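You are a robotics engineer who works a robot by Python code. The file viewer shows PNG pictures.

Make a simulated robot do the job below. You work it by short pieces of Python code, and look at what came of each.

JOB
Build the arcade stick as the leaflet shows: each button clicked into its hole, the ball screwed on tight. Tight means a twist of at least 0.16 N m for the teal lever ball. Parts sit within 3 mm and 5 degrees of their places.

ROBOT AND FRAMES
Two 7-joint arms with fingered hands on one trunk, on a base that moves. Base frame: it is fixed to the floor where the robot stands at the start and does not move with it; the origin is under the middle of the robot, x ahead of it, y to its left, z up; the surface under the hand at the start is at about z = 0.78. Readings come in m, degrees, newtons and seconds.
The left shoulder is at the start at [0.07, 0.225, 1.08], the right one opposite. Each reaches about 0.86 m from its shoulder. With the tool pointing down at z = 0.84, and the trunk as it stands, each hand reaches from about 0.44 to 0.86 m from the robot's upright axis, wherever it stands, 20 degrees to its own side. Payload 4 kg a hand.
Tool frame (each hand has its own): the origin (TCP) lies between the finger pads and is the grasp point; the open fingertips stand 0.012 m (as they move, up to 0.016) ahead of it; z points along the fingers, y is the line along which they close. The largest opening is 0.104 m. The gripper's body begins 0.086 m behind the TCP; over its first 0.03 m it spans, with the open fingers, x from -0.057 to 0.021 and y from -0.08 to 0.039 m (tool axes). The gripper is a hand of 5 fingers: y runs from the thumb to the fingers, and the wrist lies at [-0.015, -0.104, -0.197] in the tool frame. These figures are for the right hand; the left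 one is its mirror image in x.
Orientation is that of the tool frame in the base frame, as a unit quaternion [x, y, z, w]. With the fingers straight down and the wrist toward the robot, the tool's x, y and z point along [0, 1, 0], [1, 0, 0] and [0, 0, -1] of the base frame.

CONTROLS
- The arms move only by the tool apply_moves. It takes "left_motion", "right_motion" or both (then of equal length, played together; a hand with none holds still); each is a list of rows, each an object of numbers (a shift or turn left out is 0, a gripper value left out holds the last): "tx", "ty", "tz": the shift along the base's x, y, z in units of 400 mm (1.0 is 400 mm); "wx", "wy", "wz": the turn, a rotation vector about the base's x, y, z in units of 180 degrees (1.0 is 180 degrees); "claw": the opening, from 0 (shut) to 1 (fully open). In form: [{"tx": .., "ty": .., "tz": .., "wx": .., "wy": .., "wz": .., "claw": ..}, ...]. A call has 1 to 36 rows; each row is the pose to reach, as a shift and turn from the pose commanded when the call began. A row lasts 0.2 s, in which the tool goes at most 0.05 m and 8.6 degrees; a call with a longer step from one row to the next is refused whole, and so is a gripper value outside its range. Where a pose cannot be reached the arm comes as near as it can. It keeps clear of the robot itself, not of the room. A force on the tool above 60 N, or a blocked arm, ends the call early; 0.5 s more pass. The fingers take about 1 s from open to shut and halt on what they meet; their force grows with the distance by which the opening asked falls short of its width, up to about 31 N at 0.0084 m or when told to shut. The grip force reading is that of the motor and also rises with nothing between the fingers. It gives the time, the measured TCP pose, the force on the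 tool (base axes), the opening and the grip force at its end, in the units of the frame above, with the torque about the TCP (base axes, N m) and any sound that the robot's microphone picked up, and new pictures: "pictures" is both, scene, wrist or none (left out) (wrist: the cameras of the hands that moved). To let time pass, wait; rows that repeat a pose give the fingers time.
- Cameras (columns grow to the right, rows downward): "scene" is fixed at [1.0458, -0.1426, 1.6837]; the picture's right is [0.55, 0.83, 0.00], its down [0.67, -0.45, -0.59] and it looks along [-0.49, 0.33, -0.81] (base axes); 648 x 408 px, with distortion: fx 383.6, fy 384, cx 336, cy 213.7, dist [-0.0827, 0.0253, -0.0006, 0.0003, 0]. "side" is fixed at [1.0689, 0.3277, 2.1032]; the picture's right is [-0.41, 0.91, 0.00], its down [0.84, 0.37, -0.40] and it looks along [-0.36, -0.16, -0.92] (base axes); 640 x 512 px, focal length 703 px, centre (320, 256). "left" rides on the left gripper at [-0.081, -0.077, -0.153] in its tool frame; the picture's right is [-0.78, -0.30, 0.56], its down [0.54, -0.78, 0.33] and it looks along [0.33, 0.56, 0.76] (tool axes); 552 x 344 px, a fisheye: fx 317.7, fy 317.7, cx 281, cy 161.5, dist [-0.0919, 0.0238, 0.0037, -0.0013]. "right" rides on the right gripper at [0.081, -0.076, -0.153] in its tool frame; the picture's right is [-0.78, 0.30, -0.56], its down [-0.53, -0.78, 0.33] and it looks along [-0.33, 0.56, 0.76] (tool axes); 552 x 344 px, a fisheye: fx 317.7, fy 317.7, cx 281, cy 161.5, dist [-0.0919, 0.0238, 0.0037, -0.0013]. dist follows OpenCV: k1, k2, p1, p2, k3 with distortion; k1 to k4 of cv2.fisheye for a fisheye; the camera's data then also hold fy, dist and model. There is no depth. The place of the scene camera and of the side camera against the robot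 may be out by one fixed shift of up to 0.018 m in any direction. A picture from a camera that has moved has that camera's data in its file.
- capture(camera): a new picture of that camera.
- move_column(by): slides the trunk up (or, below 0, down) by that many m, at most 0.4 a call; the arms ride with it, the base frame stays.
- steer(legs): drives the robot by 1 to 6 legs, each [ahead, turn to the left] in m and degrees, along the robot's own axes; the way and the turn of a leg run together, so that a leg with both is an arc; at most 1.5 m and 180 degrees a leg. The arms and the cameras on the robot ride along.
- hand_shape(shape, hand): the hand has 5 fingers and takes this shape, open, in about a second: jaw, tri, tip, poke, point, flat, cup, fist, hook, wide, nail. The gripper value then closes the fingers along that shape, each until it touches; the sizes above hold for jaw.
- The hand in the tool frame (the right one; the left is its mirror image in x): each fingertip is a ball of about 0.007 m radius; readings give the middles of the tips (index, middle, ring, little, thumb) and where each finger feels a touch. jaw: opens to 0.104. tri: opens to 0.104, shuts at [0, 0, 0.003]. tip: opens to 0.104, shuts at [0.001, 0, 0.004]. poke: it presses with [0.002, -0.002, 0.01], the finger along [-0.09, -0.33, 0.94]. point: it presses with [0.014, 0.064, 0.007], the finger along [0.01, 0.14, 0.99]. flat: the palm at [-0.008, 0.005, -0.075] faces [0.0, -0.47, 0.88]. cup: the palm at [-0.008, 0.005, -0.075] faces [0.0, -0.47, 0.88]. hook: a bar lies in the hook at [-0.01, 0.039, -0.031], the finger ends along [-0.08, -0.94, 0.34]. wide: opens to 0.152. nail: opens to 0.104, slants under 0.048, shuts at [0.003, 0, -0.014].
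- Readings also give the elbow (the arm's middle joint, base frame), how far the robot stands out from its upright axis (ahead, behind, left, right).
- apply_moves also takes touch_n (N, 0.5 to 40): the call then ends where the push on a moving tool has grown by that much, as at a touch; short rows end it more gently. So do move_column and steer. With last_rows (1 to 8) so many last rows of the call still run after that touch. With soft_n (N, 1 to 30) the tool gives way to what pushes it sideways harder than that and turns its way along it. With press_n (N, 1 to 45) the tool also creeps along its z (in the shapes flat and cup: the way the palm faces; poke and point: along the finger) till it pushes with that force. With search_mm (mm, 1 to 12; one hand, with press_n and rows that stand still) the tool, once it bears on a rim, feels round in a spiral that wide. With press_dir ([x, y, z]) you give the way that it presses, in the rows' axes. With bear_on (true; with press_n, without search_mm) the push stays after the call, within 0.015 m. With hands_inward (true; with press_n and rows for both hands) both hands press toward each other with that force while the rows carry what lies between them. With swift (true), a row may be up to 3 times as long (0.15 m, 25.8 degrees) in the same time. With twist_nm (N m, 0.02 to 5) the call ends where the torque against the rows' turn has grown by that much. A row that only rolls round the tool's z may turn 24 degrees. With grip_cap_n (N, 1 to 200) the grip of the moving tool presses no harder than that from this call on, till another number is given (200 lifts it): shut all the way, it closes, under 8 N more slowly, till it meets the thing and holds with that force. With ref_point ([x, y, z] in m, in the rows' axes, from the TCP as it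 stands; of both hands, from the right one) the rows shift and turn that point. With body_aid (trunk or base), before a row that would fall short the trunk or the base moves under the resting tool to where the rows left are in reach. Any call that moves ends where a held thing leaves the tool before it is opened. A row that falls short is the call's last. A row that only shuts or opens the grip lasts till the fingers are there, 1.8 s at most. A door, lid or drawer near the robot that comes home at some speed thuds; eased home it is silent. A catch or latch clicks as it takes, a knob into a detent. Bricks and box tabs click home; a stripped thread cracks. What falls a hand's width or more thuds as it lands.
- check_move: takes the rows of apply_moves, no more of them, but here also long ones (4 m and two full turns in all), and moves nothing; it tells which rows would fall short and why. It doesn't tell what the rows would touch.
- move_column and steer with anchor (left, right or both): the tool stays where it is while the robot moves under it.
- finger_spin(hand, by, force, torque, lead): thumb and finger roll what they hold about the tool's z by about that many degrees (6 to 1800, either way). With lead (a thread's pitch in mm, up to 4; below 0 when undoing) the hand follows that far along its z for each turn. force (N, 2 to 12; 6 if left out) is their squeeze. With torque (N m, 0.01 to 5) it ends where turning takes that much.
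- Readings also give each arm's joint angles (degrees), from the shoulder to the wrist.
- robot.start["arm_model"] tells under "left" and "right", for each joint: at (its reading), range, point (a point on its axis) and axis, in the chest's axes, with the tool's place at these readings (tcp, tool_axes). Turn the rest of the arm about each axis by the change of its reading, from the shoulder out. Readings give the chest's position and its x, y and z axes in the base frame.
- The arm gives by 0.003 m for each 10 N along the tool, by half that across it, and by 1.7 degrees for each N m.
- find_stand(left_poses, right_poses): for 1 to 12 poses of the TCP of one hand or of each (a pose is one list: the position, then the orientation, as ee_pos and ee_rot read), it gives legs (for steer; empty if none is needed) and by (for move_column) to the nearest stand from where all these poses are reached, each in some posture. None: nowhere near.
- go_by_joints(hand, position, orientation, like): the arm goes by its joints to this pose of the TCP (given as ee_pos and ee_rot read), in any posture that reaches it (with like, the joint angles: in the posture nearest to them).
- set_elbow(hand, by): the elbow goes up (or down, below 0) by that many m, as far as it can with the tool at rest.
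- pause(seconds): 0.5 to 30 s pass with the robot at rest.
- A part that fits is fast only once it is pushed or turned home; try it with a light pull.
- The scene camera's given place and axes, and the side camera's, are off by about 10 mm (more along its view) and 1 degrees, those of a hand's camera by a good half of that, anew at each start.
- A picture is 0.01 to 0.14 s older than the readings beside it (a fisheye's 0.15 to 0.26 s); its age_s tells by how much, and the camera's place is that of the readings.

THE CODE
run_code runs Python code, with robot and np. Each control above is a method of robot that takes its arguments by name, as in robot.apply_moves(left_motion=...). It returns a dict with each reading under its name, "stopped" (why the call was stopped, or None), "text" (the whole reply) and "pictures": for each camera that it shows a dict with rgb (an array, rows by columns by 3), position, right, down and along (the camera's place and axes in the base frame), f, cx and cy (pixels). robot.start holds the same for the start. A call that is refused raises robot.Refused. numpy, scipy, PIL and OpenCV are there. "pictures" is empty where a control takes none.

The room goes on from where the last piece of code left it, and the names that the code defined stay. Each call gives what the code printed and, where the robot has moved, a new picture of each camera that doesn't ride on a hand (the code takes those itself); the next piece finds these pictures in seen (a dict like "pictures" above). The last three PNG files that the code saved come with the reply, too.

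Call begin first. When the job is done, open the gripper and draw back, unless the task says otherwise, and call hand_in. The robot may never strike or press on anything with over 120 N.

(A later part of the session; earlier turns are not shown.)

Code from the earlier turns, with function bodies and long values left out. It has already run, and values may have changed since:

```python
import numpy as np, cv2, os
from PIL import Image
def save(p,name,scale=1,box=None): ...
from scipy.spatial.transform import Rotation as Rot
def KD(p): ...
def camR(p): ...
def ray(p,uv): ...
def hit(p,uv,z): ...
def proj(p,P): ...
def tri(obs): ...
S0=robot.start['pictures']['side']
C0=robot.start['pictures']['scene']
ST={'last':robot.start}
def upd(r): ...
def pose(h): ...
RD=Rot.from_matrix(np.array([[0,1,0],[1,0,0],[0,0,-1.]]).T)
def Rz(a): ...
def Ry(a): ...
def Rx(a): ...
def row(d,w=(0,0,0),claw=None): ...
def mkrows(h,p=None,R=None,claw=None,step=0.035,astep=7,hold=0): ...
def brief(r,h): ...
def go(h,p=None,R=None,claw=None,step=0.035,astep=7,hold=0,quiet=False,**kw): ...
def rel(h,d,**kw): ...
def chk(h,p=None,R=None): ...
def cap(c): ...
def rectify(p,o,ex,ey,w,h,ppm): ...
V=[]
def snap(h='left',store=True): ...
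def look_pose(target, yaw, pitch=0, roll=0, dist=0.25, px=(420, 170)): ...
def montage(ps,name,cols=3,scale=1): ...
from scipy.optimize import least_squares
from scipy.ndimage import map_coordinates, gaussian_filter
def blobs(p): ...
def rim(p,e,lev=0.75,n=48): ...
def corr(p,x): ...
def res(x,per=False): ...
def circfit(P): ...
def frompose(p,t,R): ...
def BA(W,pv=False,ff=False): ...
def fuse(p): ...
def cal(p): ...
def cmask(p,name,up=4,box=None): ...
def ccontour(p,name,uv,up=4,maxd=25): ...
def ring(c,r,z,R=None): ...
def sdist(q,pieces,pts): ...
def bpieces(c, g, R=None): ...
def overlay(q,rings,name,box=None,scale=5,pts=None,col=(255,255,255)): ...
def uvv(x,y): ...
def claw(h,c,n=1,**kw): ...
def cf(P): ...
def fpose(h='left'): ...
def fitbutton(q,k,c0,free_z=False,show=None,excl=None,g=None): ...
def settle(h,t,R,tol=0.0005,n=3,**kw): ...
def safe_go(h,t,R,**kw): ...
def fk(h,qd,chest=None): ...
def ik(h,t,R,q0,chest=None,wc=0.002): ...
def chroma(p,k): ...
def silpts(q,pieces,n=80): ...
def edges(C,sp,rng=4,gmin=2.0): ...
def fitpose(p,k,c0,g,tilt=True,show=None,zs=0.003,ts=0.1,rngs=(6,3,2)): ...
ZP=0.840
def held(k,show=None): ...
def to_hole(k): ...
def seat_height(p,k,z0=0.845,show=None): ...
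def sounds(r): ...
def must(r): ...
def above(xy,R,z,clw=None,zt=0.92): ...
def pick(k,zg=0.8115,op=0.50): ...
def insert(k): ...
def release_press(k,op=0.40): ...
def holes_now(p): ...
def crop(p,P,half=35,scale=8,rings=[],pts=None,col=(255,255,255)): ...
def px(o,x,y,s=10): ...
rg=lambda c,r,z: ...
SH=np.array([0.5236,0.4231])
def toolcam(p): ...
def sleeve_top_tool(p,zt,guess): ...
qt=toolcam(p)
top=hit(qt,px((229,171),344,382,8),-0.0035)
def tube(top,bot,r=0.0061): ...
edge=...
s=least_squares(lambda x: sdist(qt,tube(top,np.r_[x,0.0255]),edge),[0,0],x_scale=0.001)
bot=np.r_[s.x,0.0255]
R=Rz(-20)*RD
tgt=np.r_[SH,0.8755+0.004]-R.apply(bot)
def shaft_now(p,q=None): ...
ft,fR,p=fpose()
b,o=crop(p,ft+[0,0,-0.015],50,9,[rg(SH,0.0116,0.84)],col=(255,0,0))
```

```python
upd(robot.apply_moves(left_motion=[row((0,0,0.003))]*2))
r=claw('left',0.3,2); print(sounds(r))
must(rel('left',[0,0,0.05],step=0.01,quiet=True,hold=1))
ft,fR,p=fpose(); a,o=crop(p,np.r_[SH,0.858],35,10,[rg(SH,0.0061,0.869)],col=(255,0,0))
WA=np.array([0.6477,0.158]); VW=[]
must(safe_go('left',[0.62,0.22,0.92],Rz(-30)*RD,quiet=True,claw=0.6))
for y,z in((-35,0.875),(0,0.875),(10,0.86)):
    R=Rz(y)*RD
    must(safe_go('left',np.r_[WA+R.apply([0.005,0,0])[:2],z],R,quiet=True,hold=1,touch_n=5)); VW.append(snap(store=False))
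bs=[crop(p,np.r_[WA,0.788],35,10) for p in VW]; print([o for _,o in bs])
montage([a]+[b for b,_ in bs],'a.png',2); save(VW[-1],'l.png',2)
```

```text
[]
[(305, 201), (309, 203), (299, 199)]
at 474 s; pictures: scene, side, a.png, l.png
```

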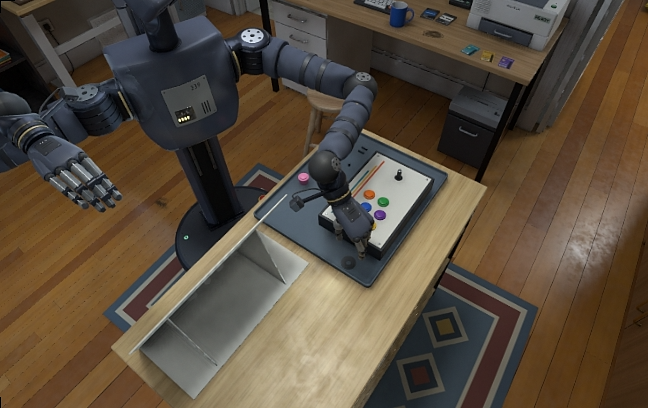

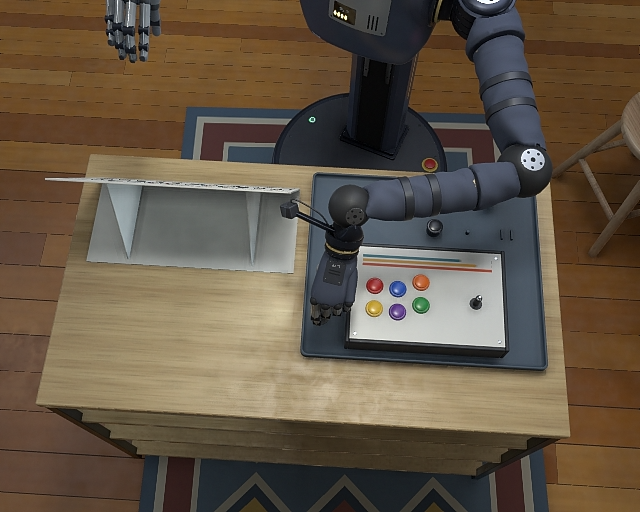

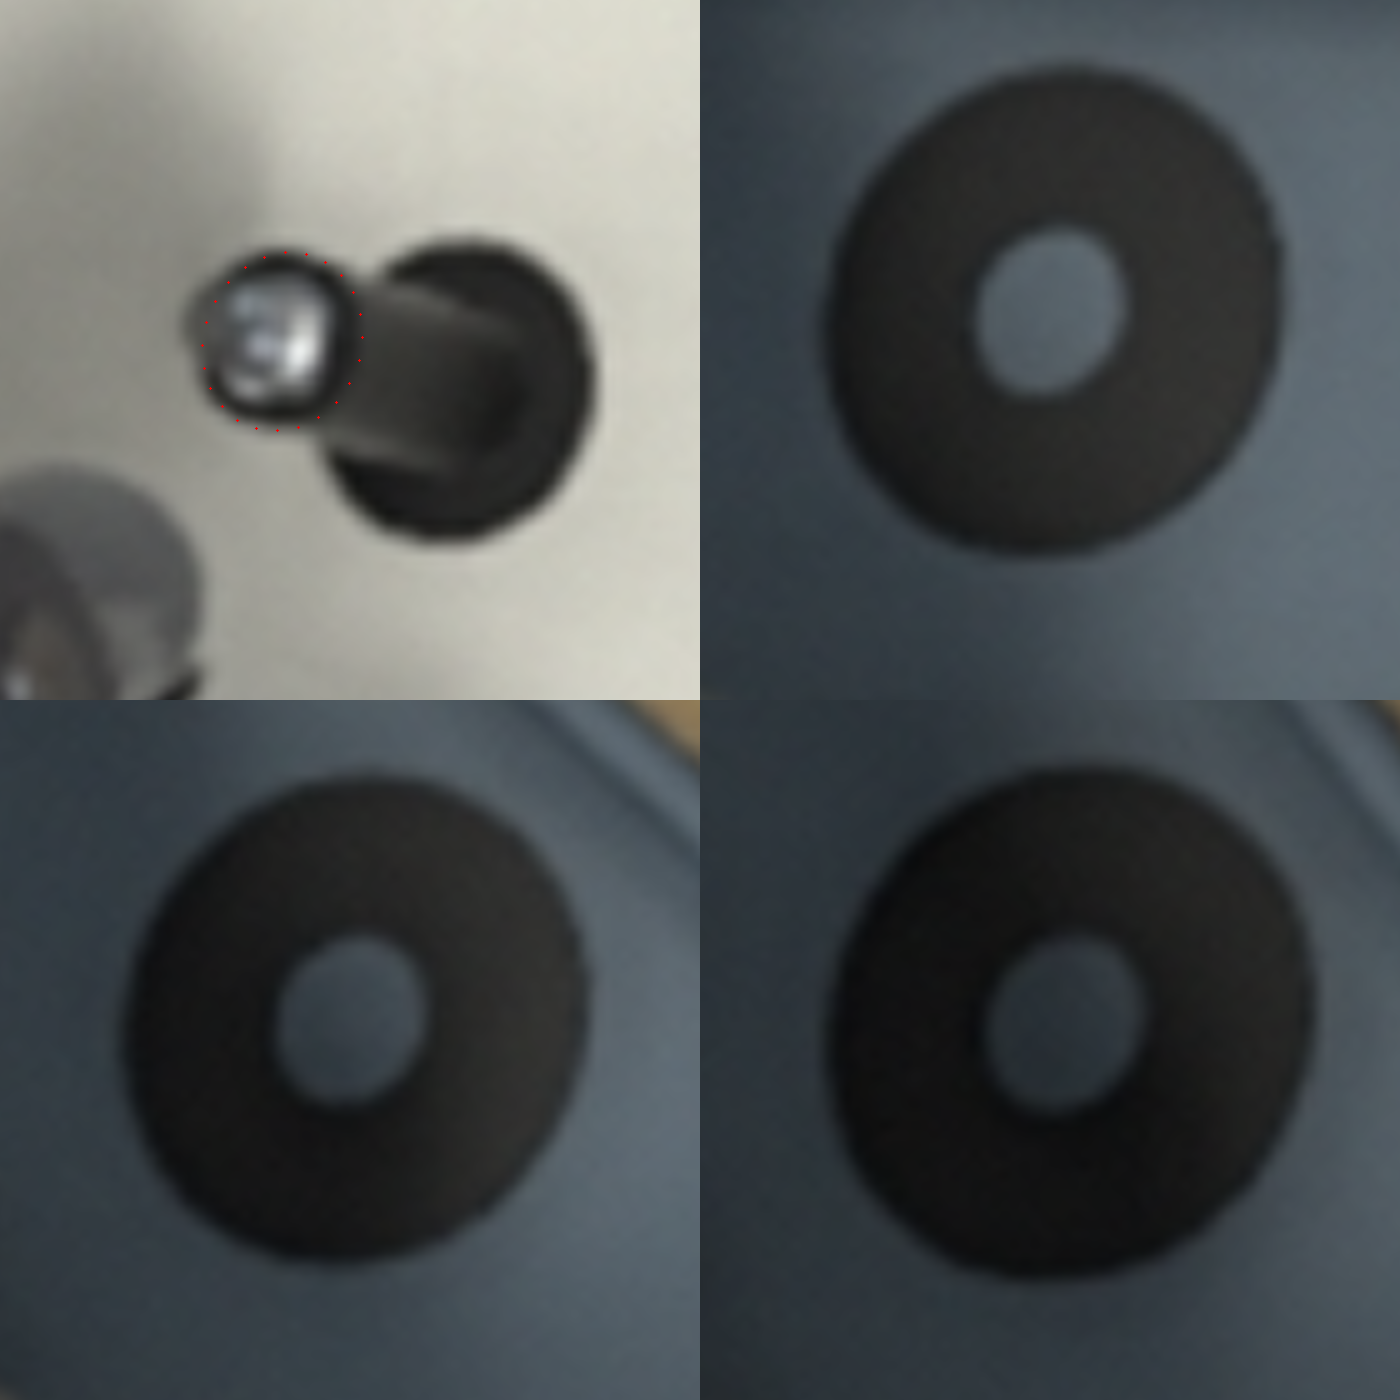

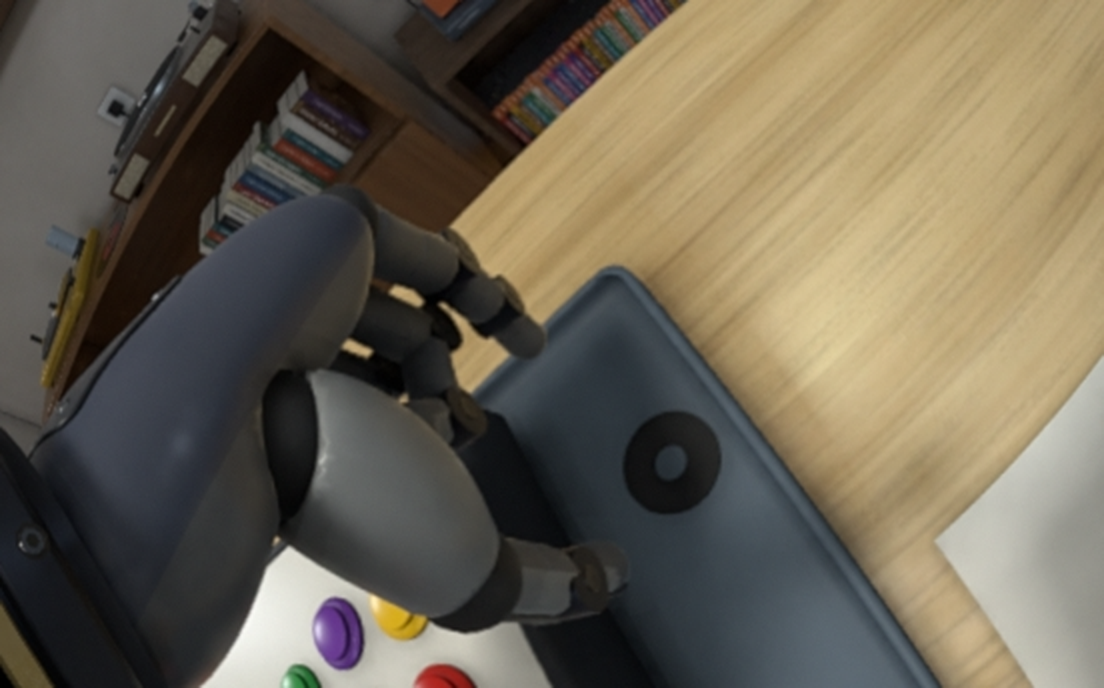

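```python
must(safe_go('left',np.r_[WA+[0,0.01],0.86],Rz(0)*RD,quiet=True,hold=1))
def bluech(p):
    a=p['rgb'].astype(float); return gaussian_filter(a[...,2],0.4)
def ring_edges(p,q,c,r,sign,C=None,rng=4,gmin=1.5,Rr=None):
    uv=proj(q,ring(c,r,0,Rr)); tg=np.roll(uv,-1,0)-np.roll(uv,1,0); tg/=np.linalg.norm(tg,axis=1,keepdims=True); nn=np.c_[tg[:,1],-tg[:,0]]
    nn*=np.sign(((uv-uv.mean(0))*nn).sum(1))[:,None]
    return edges(sign*(bluech(p) if C is None else C),np.c_[uv,nn],rng,gmin)
vs=VW+[V[i] for i in(1,2,6,8,10,11)]; qs=[cal(p) for p in vs]
c=np.r_[WA,0.788]; ro,ri=0.019,0.007
for it in range(2):
    EO=[ring_edges(p,q,c,ro,-1) for p,q in zip(vs,qs)]; EI=[ring_edges(p,q,c,ri,1,rng=3) for p,q in zip(vs,qs)]
    def f(x):
        o=[]
        for n,q in enumerate(qs):
            for E,rr in((EO[n],x[3]),(EI[n],x[4])):
                o.append((np.linalg.norm(hit(q,E+x[5+2*n:7+2*n],x[2])[:,:2]-x[:2],axis=1)-rr)*1000)
        return np.r_[np.concatenate(o),x[5:]*0.5]
    s=least_squares(f,np.r_[c,ro,ri,np.zeros(2*len(qs))],loss='cauchy',f_scale=0.5,x_scale=np.r_[[.001]*5,np.ones(2*len(qs))]); c=s.x[:3]; ro,ri=s.x[3:5]; print(s.x[:5])
WAC=c.copy()
sd=cap('side'); sc=cap('scene')
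d1=np.abs(sc['rgb'].astype(int)-C0['rgb'].astype(int)).clip(0,80).astype(np.uint8)*3
d2=np.abs(sd['rgb'].astype(int)-S0['rgb'].astype(int)).clip(0,80).astype(np.uint8)*3
montage([d1,d2],'a.png',2,1.3)
```

```text
[0.6497 0.1577 0.7871 0.02   0.0065]
[0.6491 0.1574 0.7884 0.02   0.0064]
at 475 s; pictures: scene, side, a.png
```

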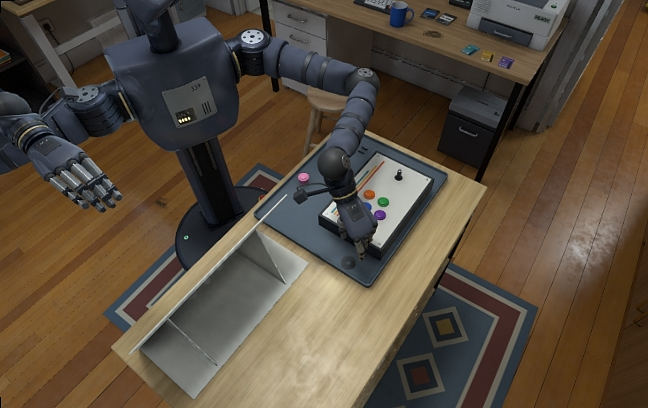

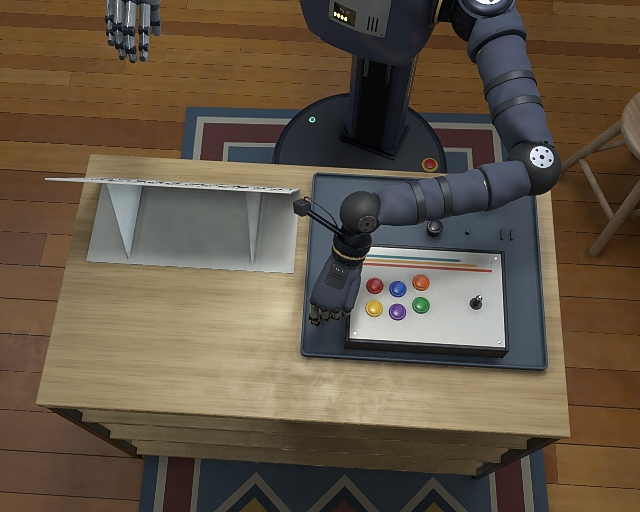

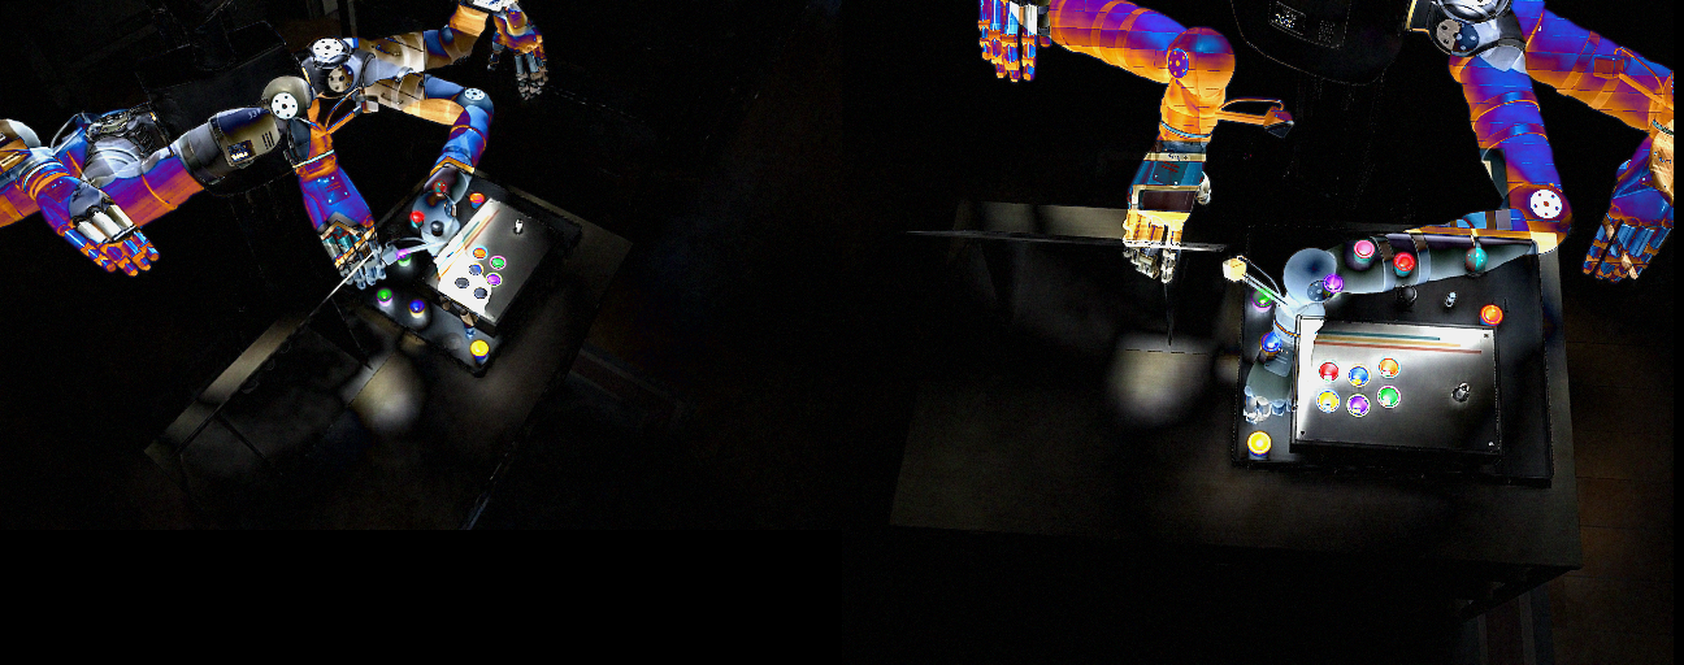

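```python
R=Rz(3)*RD; WA=np.array([0.6492,0.1575])
must(safe_go('left',np.r_[WA+[0.01,0.01],0.88],Rz(0)*RD,quiet=True))
upd(robot.hand_shape(shape='nail',hand='left')); r=claw('left',0.455,2); print(r['left_width'],r['left_fingertips'])
must(safe_go('left',np.r_[WA,0.86],R,quiet=True,hold=1))
ft,fR,p=settle('left',np.r_[WA,0.86],R); print(ft)
r=rel('left',np.r_[WA,0.80]-ft,step=0.005,touch_n=3.5,hold=2); print(r.get('left_touch'))
def washer_fit(p,c0,zfix=True):
    q=cal(p); c=np.array(c0,float)
    for rng in(5,3):
        EO=ring_edges(p,q,c,0.02,-1,rng=rng,gmin=0.8); EI=ring_edges(p,q,c,0.0065,1,rng=rng,gmin=0.8)
        f=lambda x: np.r_[np.linalg.norm(hit(q,EO,c[2])[:,:2]-x,axis=1)-0.02,np.linalg.norm(hit(q,EI,c[2])[:,:2]-x,axis=1)-0.0065]*1000
        s=least_squares(f,c[:2],loss='cauchy',f_scale=0.3,x_scale=.001); c[:2]=s.x
    return c,np.r_[EO,EI]
ft,fR,p=fpose(); c,E=washer_fit(p,np.r_[WA,0.788]); print(ft,c,fR.inv().apply(c-ft),p['tips'][[0,4]])
b,o=crop(p,ft+[0,0,0],75,6,[ring(c,0.02,0)],E); Image.fromarray(np.clip(b.astype(float)*1.8,0,255).astype(np.uint8)).save('b.png')
```

```text
0.0477 [[-0.0013, 0.0308, -0.0138], [0.0086, -0.0045, -0.0479], [0.0249, -0.007, -0.0573], [0.0359, -0.0083, -0.0613], [-0.0005, -0.0309, -0.0131]]
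[0.6497 0.158  0.8598]
left t 483.9 pos [0.6494 0.1587 0.7999] rot [ 0.688  0.725  0.    -0.002] F [-0.6, -0.1, -0.3] M [-0.01, -0.01, 0.03] w 0.0484 gf 0.0 stopped None
   > left_mean force: [-0.16, -0.23, -0.13]
   > right_mean force: [-0.08, -0.03, 0.32]
   > left joints allow a turn about the tool's z of: [110.0, -110.0]
None
[0.6497 0.1589 0.7997] [0.6501 0.158  0.788 ] [-0.001   0.0004  0.0117] [[-0.0013  0.0308 -0.0138]
 [-0.0016 -0.0323 -0.0146]]
at 484 s; pictures: scene, side, b.png
```

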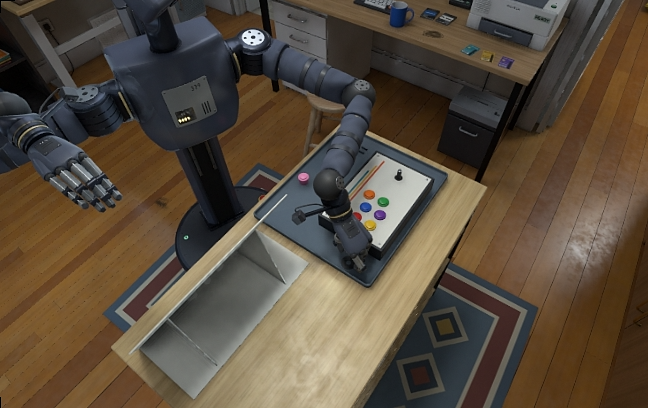

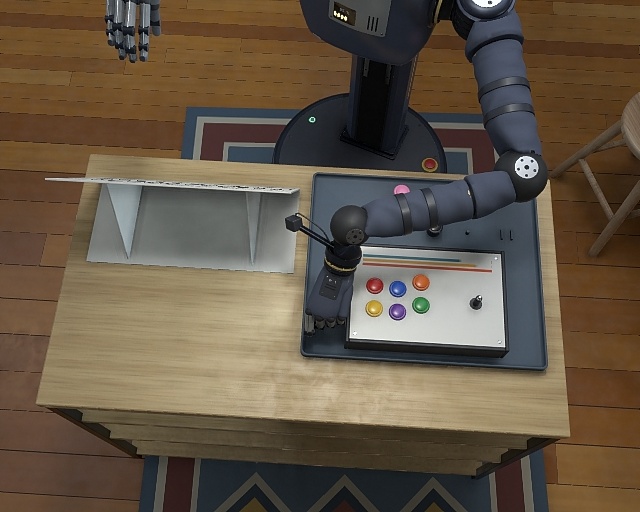

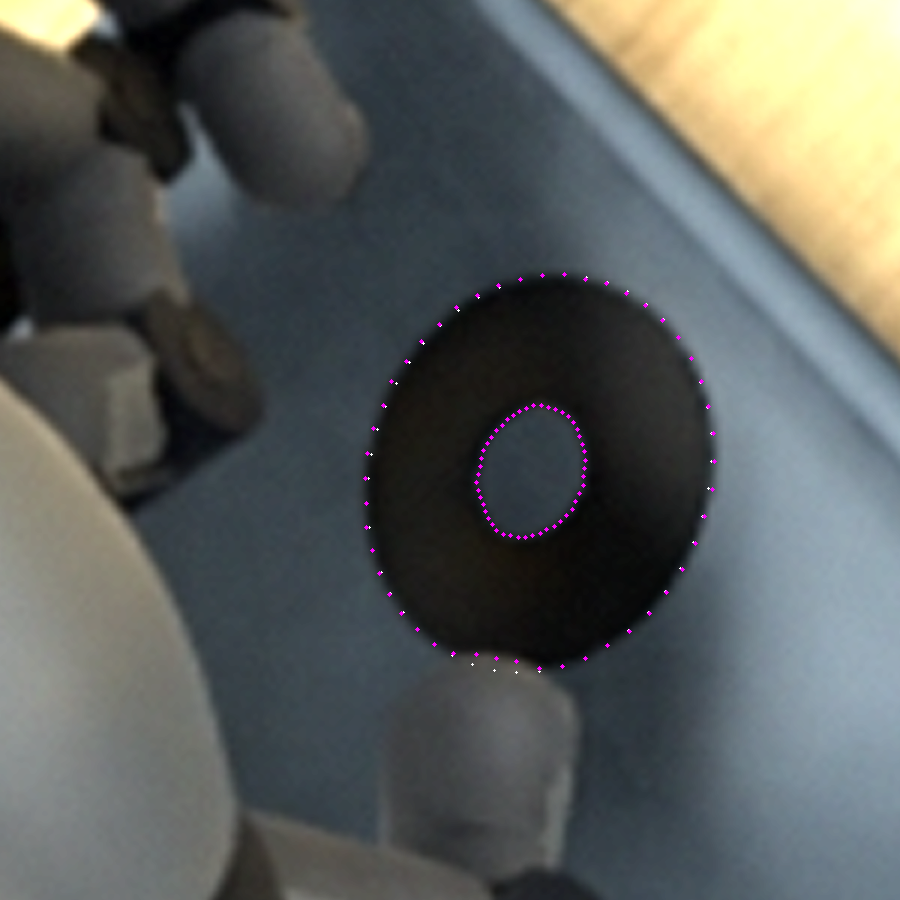

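```python
r=rel('left',[0.0008,0,-0.011],step=0.003,touch_n=3.5,hold=2); print(r.get('left_touch'))
for i in range(16):
    r=upd(robot.apply_moves(left_motion=[row((0,0,-0.001))]*3))
    print(i,r['left_ee_pos'],r['left_mean force'],sounds(r),r.get('left_touch'),r['stopped'])
    if np.linalg.norm(r['left_mean force'])>2.2 or r['stopped']: break
ft,fR,p=fpose(); c,E=washer_fit(p,np.r_[WA,0.788]); print(ft,c,fR.inv().apply(c-ft),p['tips'][[0,4]])
b,o=crop(p,ft+[0,0,0.005],75,6,[ring(c,0.02,0)],E); Image.fromarray(np.clip(b.astype(float)*1.8,0,255).astype(np.uint8)).save('b.png')
```

```text
left t 485.7 pos [0.6504 0.1568 0.7899] rot [ 0.688  0.725 -0.001 -0.002] F [0.5, 0.9, 0.9] M [0.04, -0.01, -0.02] w 0.0484 gf 0.1 stopped None
   > left_mean force: [0.25, -0.38, -0.02]
   > right_mean force: [0.16, 0.19, 0.21]
   > left joints allow a turn about the tool's z of: [110.0, -110.0]
None
0 [0.6502, 0.1582, 0.7883] [0.23, -0.13, 0.08] [] None None
1 [0.65, 0.1578, 0.7882] [0.01, -0.16, 0.34] [] None None
2 [0.6499, 0.1572, 0.7856] [-0.08, 0.05, 0.42] [] None None
3 [0.6511, 0.1584, 0.7842] [0.23, 0.15, -0.25] [] None None
4 [0.6492, 0.1573, 0.7843] [0.14, -0.05, 0.02] [] None None
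5 [0.6498, 0.1573, 0.7833] [0.09, 0.11, 0.18] [] None None
6 [0.6497, 0.158, 0.7821] [0.07, 0.25, 1.01] [] [[-0.005, 0.0275, -0.006], None, None, None, [0.0008, -0.026, -0.0063]] None
7 [0.6501, 0.1582, 0.7819] [-0.22, -1.03, 1.85] [] [[-0.005, 0.0282, -0.0056], None, None, None, [0.0025, -0.0258, -0.0065]] None
8 [0.6502, 0.1583, 0.7816] [-0.05, 0.31, 2.34] [] [[-0.0034, 0.0276, -0.006], None, None, None, [0.0019, -0.0261, -0.0058]] None
[0.6505 0.158  0.7815] [0.65   0.1575 0.788 ] [-0.0005 -0.0005 -0.0065] [[-0.0013  0.0308 -0.0138]
 [-0.0006 -0.0309 -0.0151]]
at 493 s; pictures: scene, side, b.png
```

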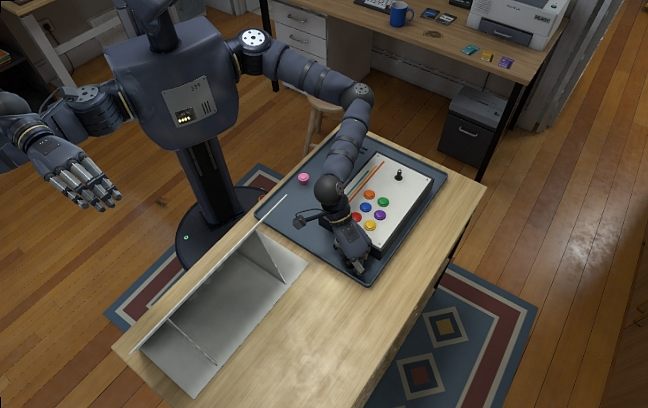

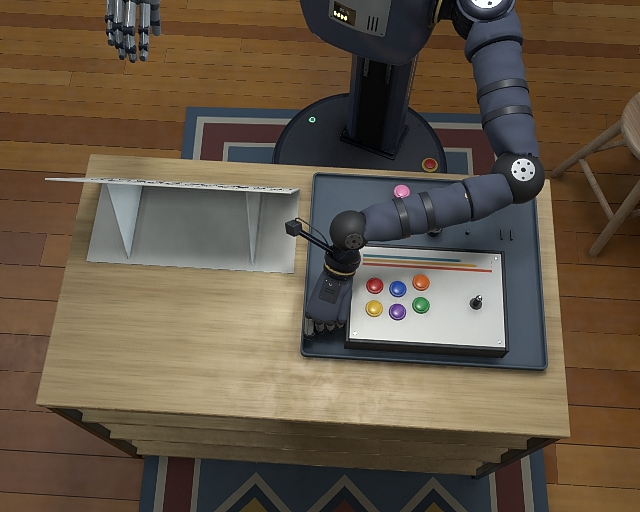

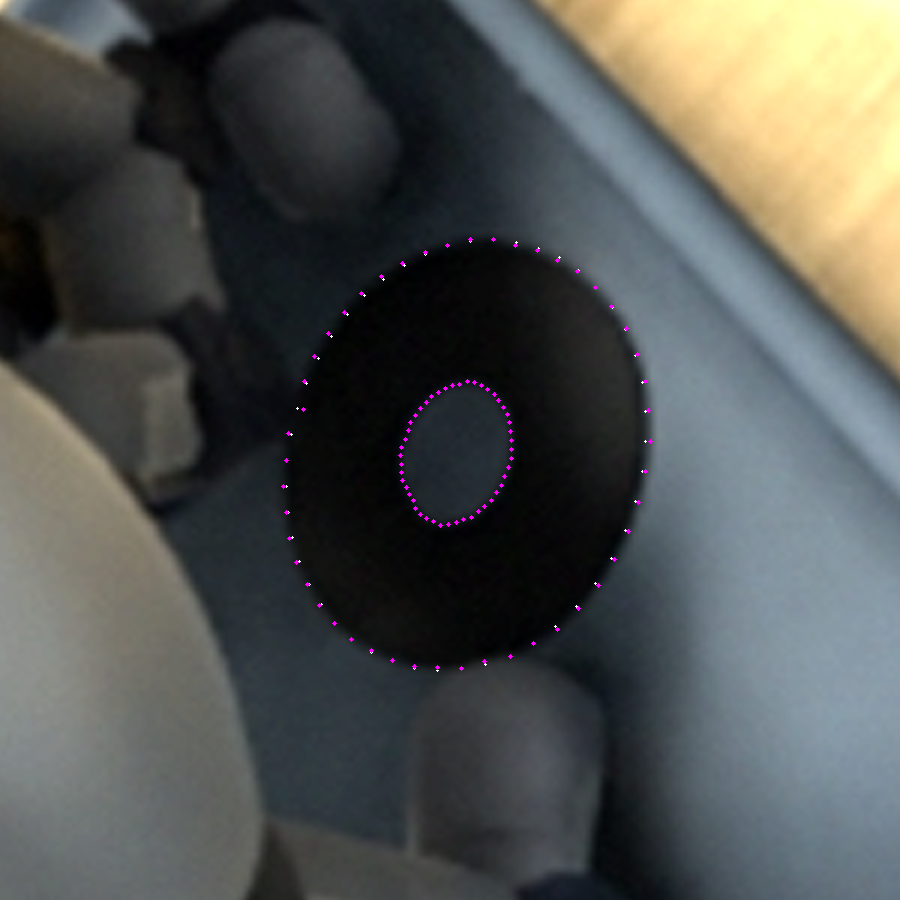

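```python
r=upd(robot.apply_moves(left_motion=[row((0,0,0),claw=0.0)]*2,grip_cap_n=5,press_n=3)); brief(r,'left')
ft,fR,p=fpose(); print(ft,p['tips'][[0,4]],ST['last'].get('left_touch'),ST['last']['left_mean force'],ST['last']['left_width'],ST['last']['left_grip_force'])
b,o=crop(p,ft+[0,0,0.005],75,6); Image.fromarray(np.clip(b.astype(float)*2.2,0,255).astype(np.uint8)).save('b.png')
```

```text
left t 493.8 pos [0.6496 0.1583 0.7807] rot [ 0.688  0.725  0.    -0.001] F [1.2, 0.0, 3.3] M [-0.01, -0.03, -0.01] w 0.0344 gf 5.0 stopped None
   > left_mean force: [1.82, 0.5, 2.86]
   > left_touch: [[-0.0053, 0.0197, -0.0074], -, -, -, [-0.0002, -0.0199, -0.0072]]
   > right_mean force: [-0.06, -0.13, 0.11]
   > left joints allow a turn about the tool's z of: [110.0, -110.0]
[0.6504 0.1581 0.7813] [[-0.0021  0.024  -0.0139]
 [-0.0021 -0.0255 -0.0162]] [[-0.0033, 0.02, -0.0065], None, None, None, [-0.0004, -0.0204, -0.0068]] [1.05, 0.34, 2.76] 0.0343 5.3
at 494 s; pictures: scene, side, b.png
```

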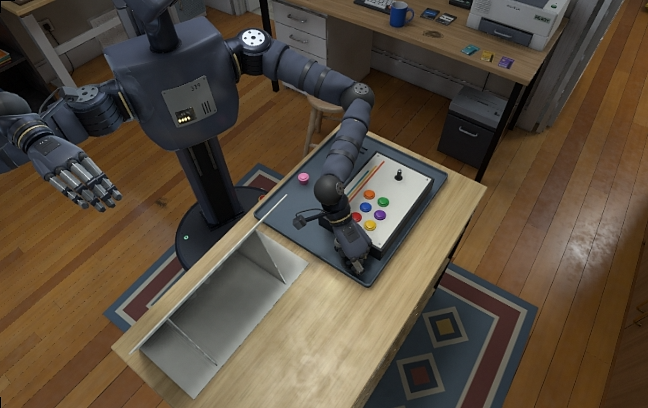

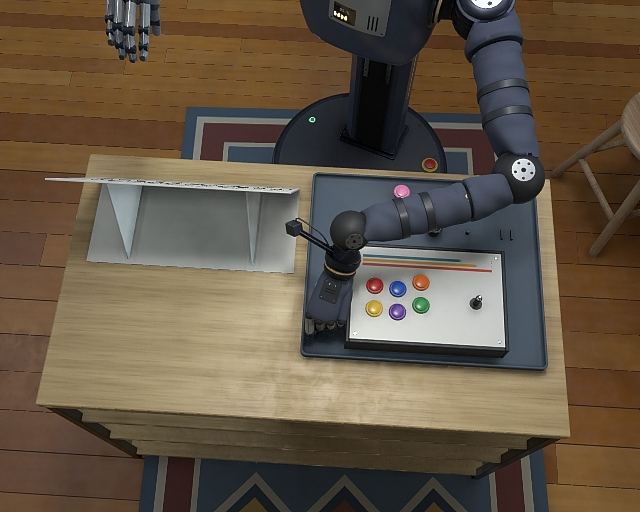

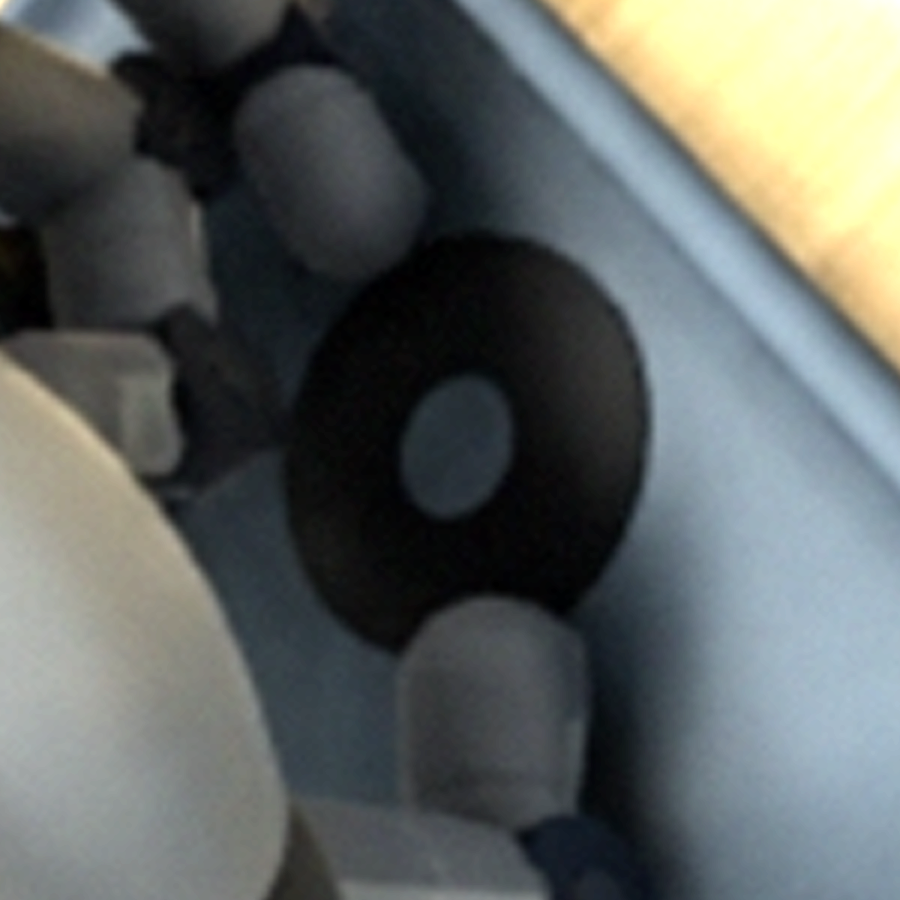

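```python
r=upd(robot.apply_moves(left_motion=[row((0,0,0.004*(i+1))) for i in range(4)]+[row((0,0,0.016))]*2)); brief(r,'left')
ft,fR,p=fpose(); print(ft,p['tips'][[0,4]],ST['last'].get('left_touch'),ST['last']['left_mean force'],ST['last']['left_width'],ST['last']['left_grip_force'])
b,o=crop(p,ft+[0,0,0.005],75,6); Image.fromarray(np.clip(b.astype(float)*2.2,0,255).astype(np.uint8)).save('b.png')
```

```text
left t 495.7 pos [0.6506 0.1583 0.7958] rot [ 0.688  0.725 -0.001 -0.001] F [0.1, 0.1, -0.6] M [0.01, 0.0, 0.02] w 0.0337 gf 3.3 stopped None
   > left_mean force: [-0.29, -0.01, -0.15]
   > left_touch: [[-0.0019, 0.0203, -0.0073], -, -, -, [-0.0003, -0.0204, -0.0073]]
   > right_mean force: [0.12, 0.29, -0.23]
   > left joints allow a turn about the tool's z of: [110.0, -110.0]
[0.6504 0.1578 0.7957] [[-0.0021  0.024  -0.0139]
 [-0.0021 -0.0255 -0.0162]] [[-0.0025, 0.0196, -0.0069], None, None, None, [0.0, -0.02, -0.007]] [-0.29, 0.25, -0.47] 0.0337 2.9
at 496 s; pictures: scene, side, b.png
```

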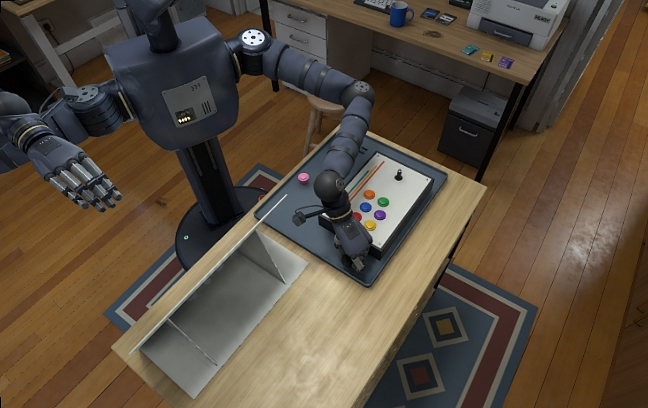

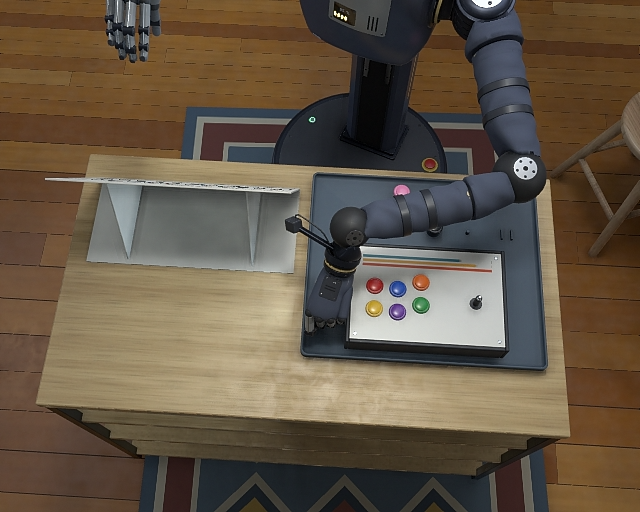

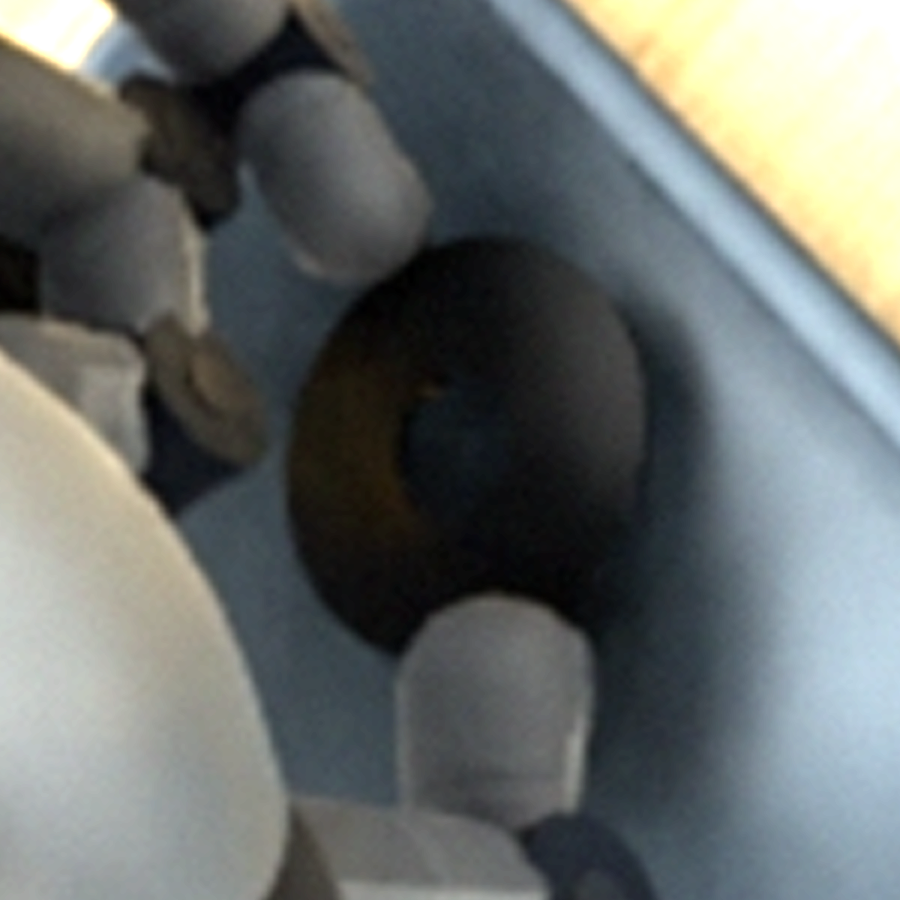

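```python
must(rel('left',[0,0,0.066],step=0.008,quiet=True))
r=must(safe_go('left',[0.62,0.23,0.885],None,step=0.015,quiet=True)); print(r['left_width'],r.get('left_touch'))
r=must(safe_go('left',[0.555,0.40,0.895],Rz(0)*RD,step=0.015,hold=2))
ft,fR,p=fpose()
def washer_pose(p,x0=(0,0,-0.0075,0,0),show=None):
    q=toolcam(p); x=np.array(x0,float); C=gaussian_filter(p['rgb'].astype(float).mean(2),0.4)
    for rng in(5,3,2):
        Rw=Rot.from_rotvec([x[3],x[4],0])
        EO=ring_edges(p,q,x[:3],0.02,-1,C,rng,6,Rw); EI=ring_edges(p,q,x[:3],0.0065,1,C,rng,6,Rw)
        def f(x):
            n=Rot.from_rotvec([x[3],x[4],0]).apply([0,0,1]); o=[]
            for E,rr in((EO,0.0201),(EI,0.0064)):
                if len(E)==0: continue
                d=ray(q,E); t=((x[:3]-q['position'])@n)/(d@n); P=q['position']+d*t[:,None]; o.append((np.linalg.norm(P-x[:3],axis=1)-rr)*1000)
            return np.r_[np.concatenate(o),(x[2]+0.0075)/0.0003,x[3]/0.03]
        s=least_squares(f,x,loss='soft_l1',f_scale=0.2,x_scale=[.001]*3+[.03]*2); x=s.x
    if show:
        uv=proj(q,x[:3]); Rw=Rot.from_rotvec([x[3],x[4],0]); overlay(q,[ring(x[:3],.0201,0,Rw),ring(x[:3],.0064,0,Rw)],show,(uv[0]-55,uv[1]-55,uv[0]+65,uv[1]+55),8,np.r_[EO,EI],(255,0,0))
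    return x
xw=washer_pose(p,show='b.png'); print(xw[:3]*1000,np.degrees(xw[3:]))
```

```text
0.0334 [[-0.0022, 0.0205, -0.0071], None, None, None, [0.0001, -0.0191, -0.0071]]
left t 503.3 pos [0.5565 0.4002 0.8937] rot [0.706 0.708 0.002 0.   ] F [0.3, -0.6, 0.4] M [0.02, 0.0, 0.0] w 0.0334 gf 3.5 stopped None
   > left_mean force: [0.21, 0.19, -0.3]
   > left_touch: [[-0.0023, 0.0192, -0.0071], -, -, -, [-0.0002, -0.0199, -0.0065]]
   > right_mean force: [0.08, 0.05, -0.25]
   > left joints allow a turn about the tool's z of: [170.0, -160.0]
[-1.464  -0.8048 -7.478 ] [ 0.2445 -0.3655]
at 504 s; pictures: scene, side, b.png
```

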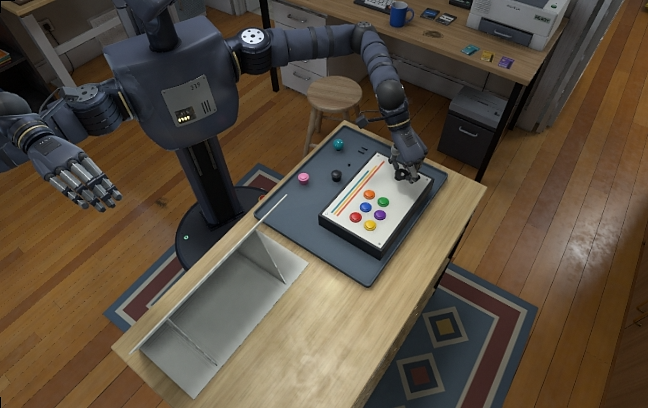

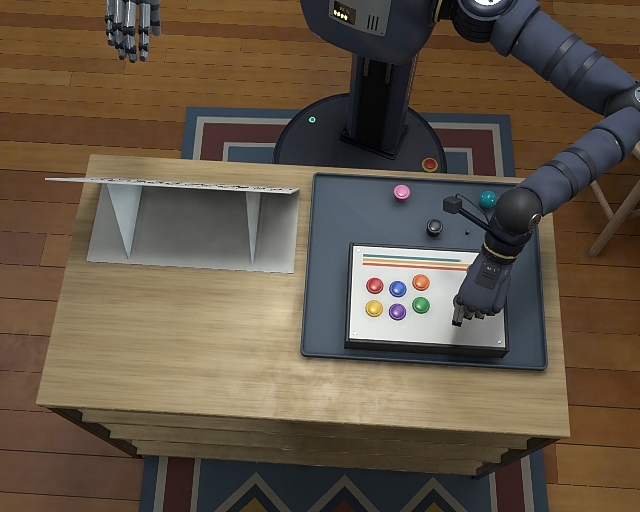

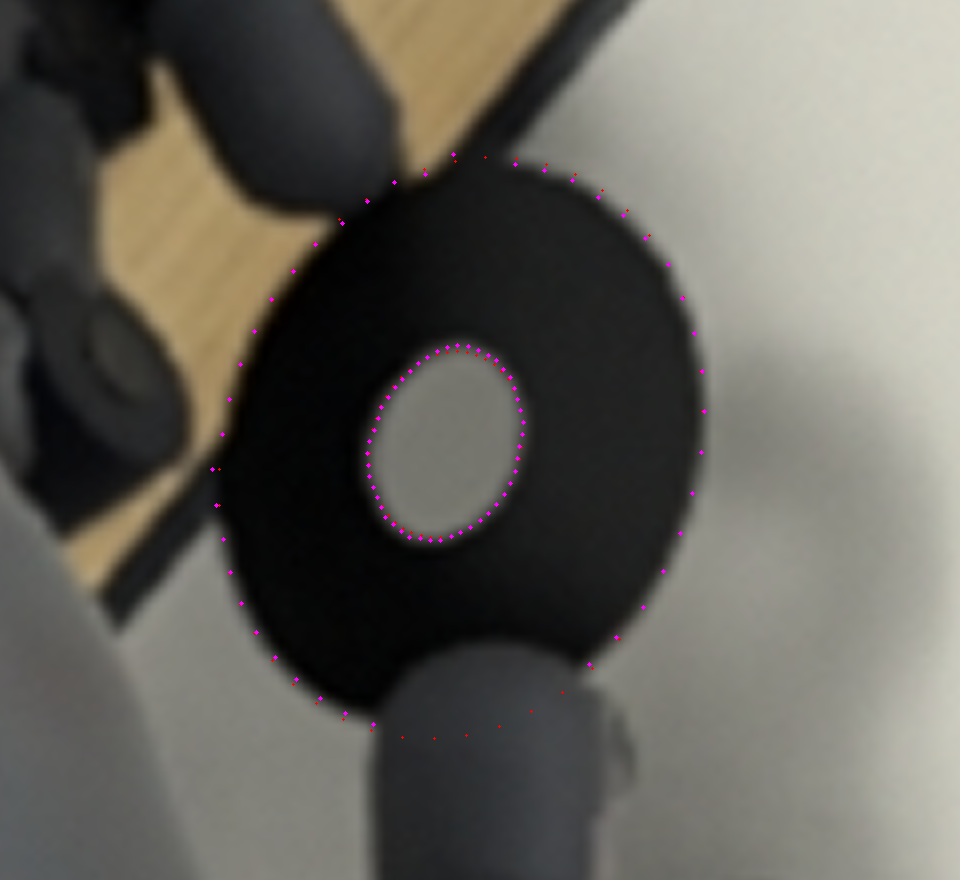

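```python
R=Rz(0)*RD
tgt=np.r_[SH,0.884]-R.apply(xw[:3])
must(safe_go('left',np.r_[tgt[:2],0.89],R,step=0.012,hold=1,quiet=True))
ft,fR,p=settle('left',tgt,R); print(ft,tgt)
a,o=crop(p,ft+[0,0,0],50,8,[rg(SH,0.0061,0.869),rg(SH,0.0116,0.84),ring(ft+fR.apply(xw[:3]),0.0066,0)],col=(255,0,0))
r=must(rel('left',[0,0,-0.0115],step=0.002,hold=2))
ft,fR,p=fpose(); print(ft+fR.apply(xw[:3]),washer_pose(p))
b,o=crop(p,ft+[0,0,0],50,8,[rg(SH,0.0061,0.869),rg(SH,0.0116,0.84),ring(ft+fR.apply(xw[:3]),0.0066,0)],col=(255,0,0)); print(o)
montage([a,b],'a.png',2); save(p,'b.png',16,(250,185,310,245))
```

```text
[0.524  0.4241 0.8779] [0.5244 0.4246 0.8765]
left t 509.6 pos [0.5225 0.4255 0.8673] rot [ 0.707  0.707  0.001 -0.002] F [0.3, -0.1, -0.4] M [0.0, -0.01, -0.02] w 0.0334 gf 2.9 stopped None
   > left_mean force: [0.11, -0.29, -0.28]
   > left_touch: [[-0.0019, 0.02, -0.0067], -, -, -, [0.0, -0.0203, -0.0068]]
   > right_mean force: [0.31, -0.51, 0.26]
   > left joints allow a turn about the tool's z of: [180.0, -150.0]
[0.5222 0.4241 0.8748] [-0.0012 -0.0009 -0.0075  0.002  -0.0229]
(224, 169)
at 510 s; pictures: scene, side, a.png, b.png
```

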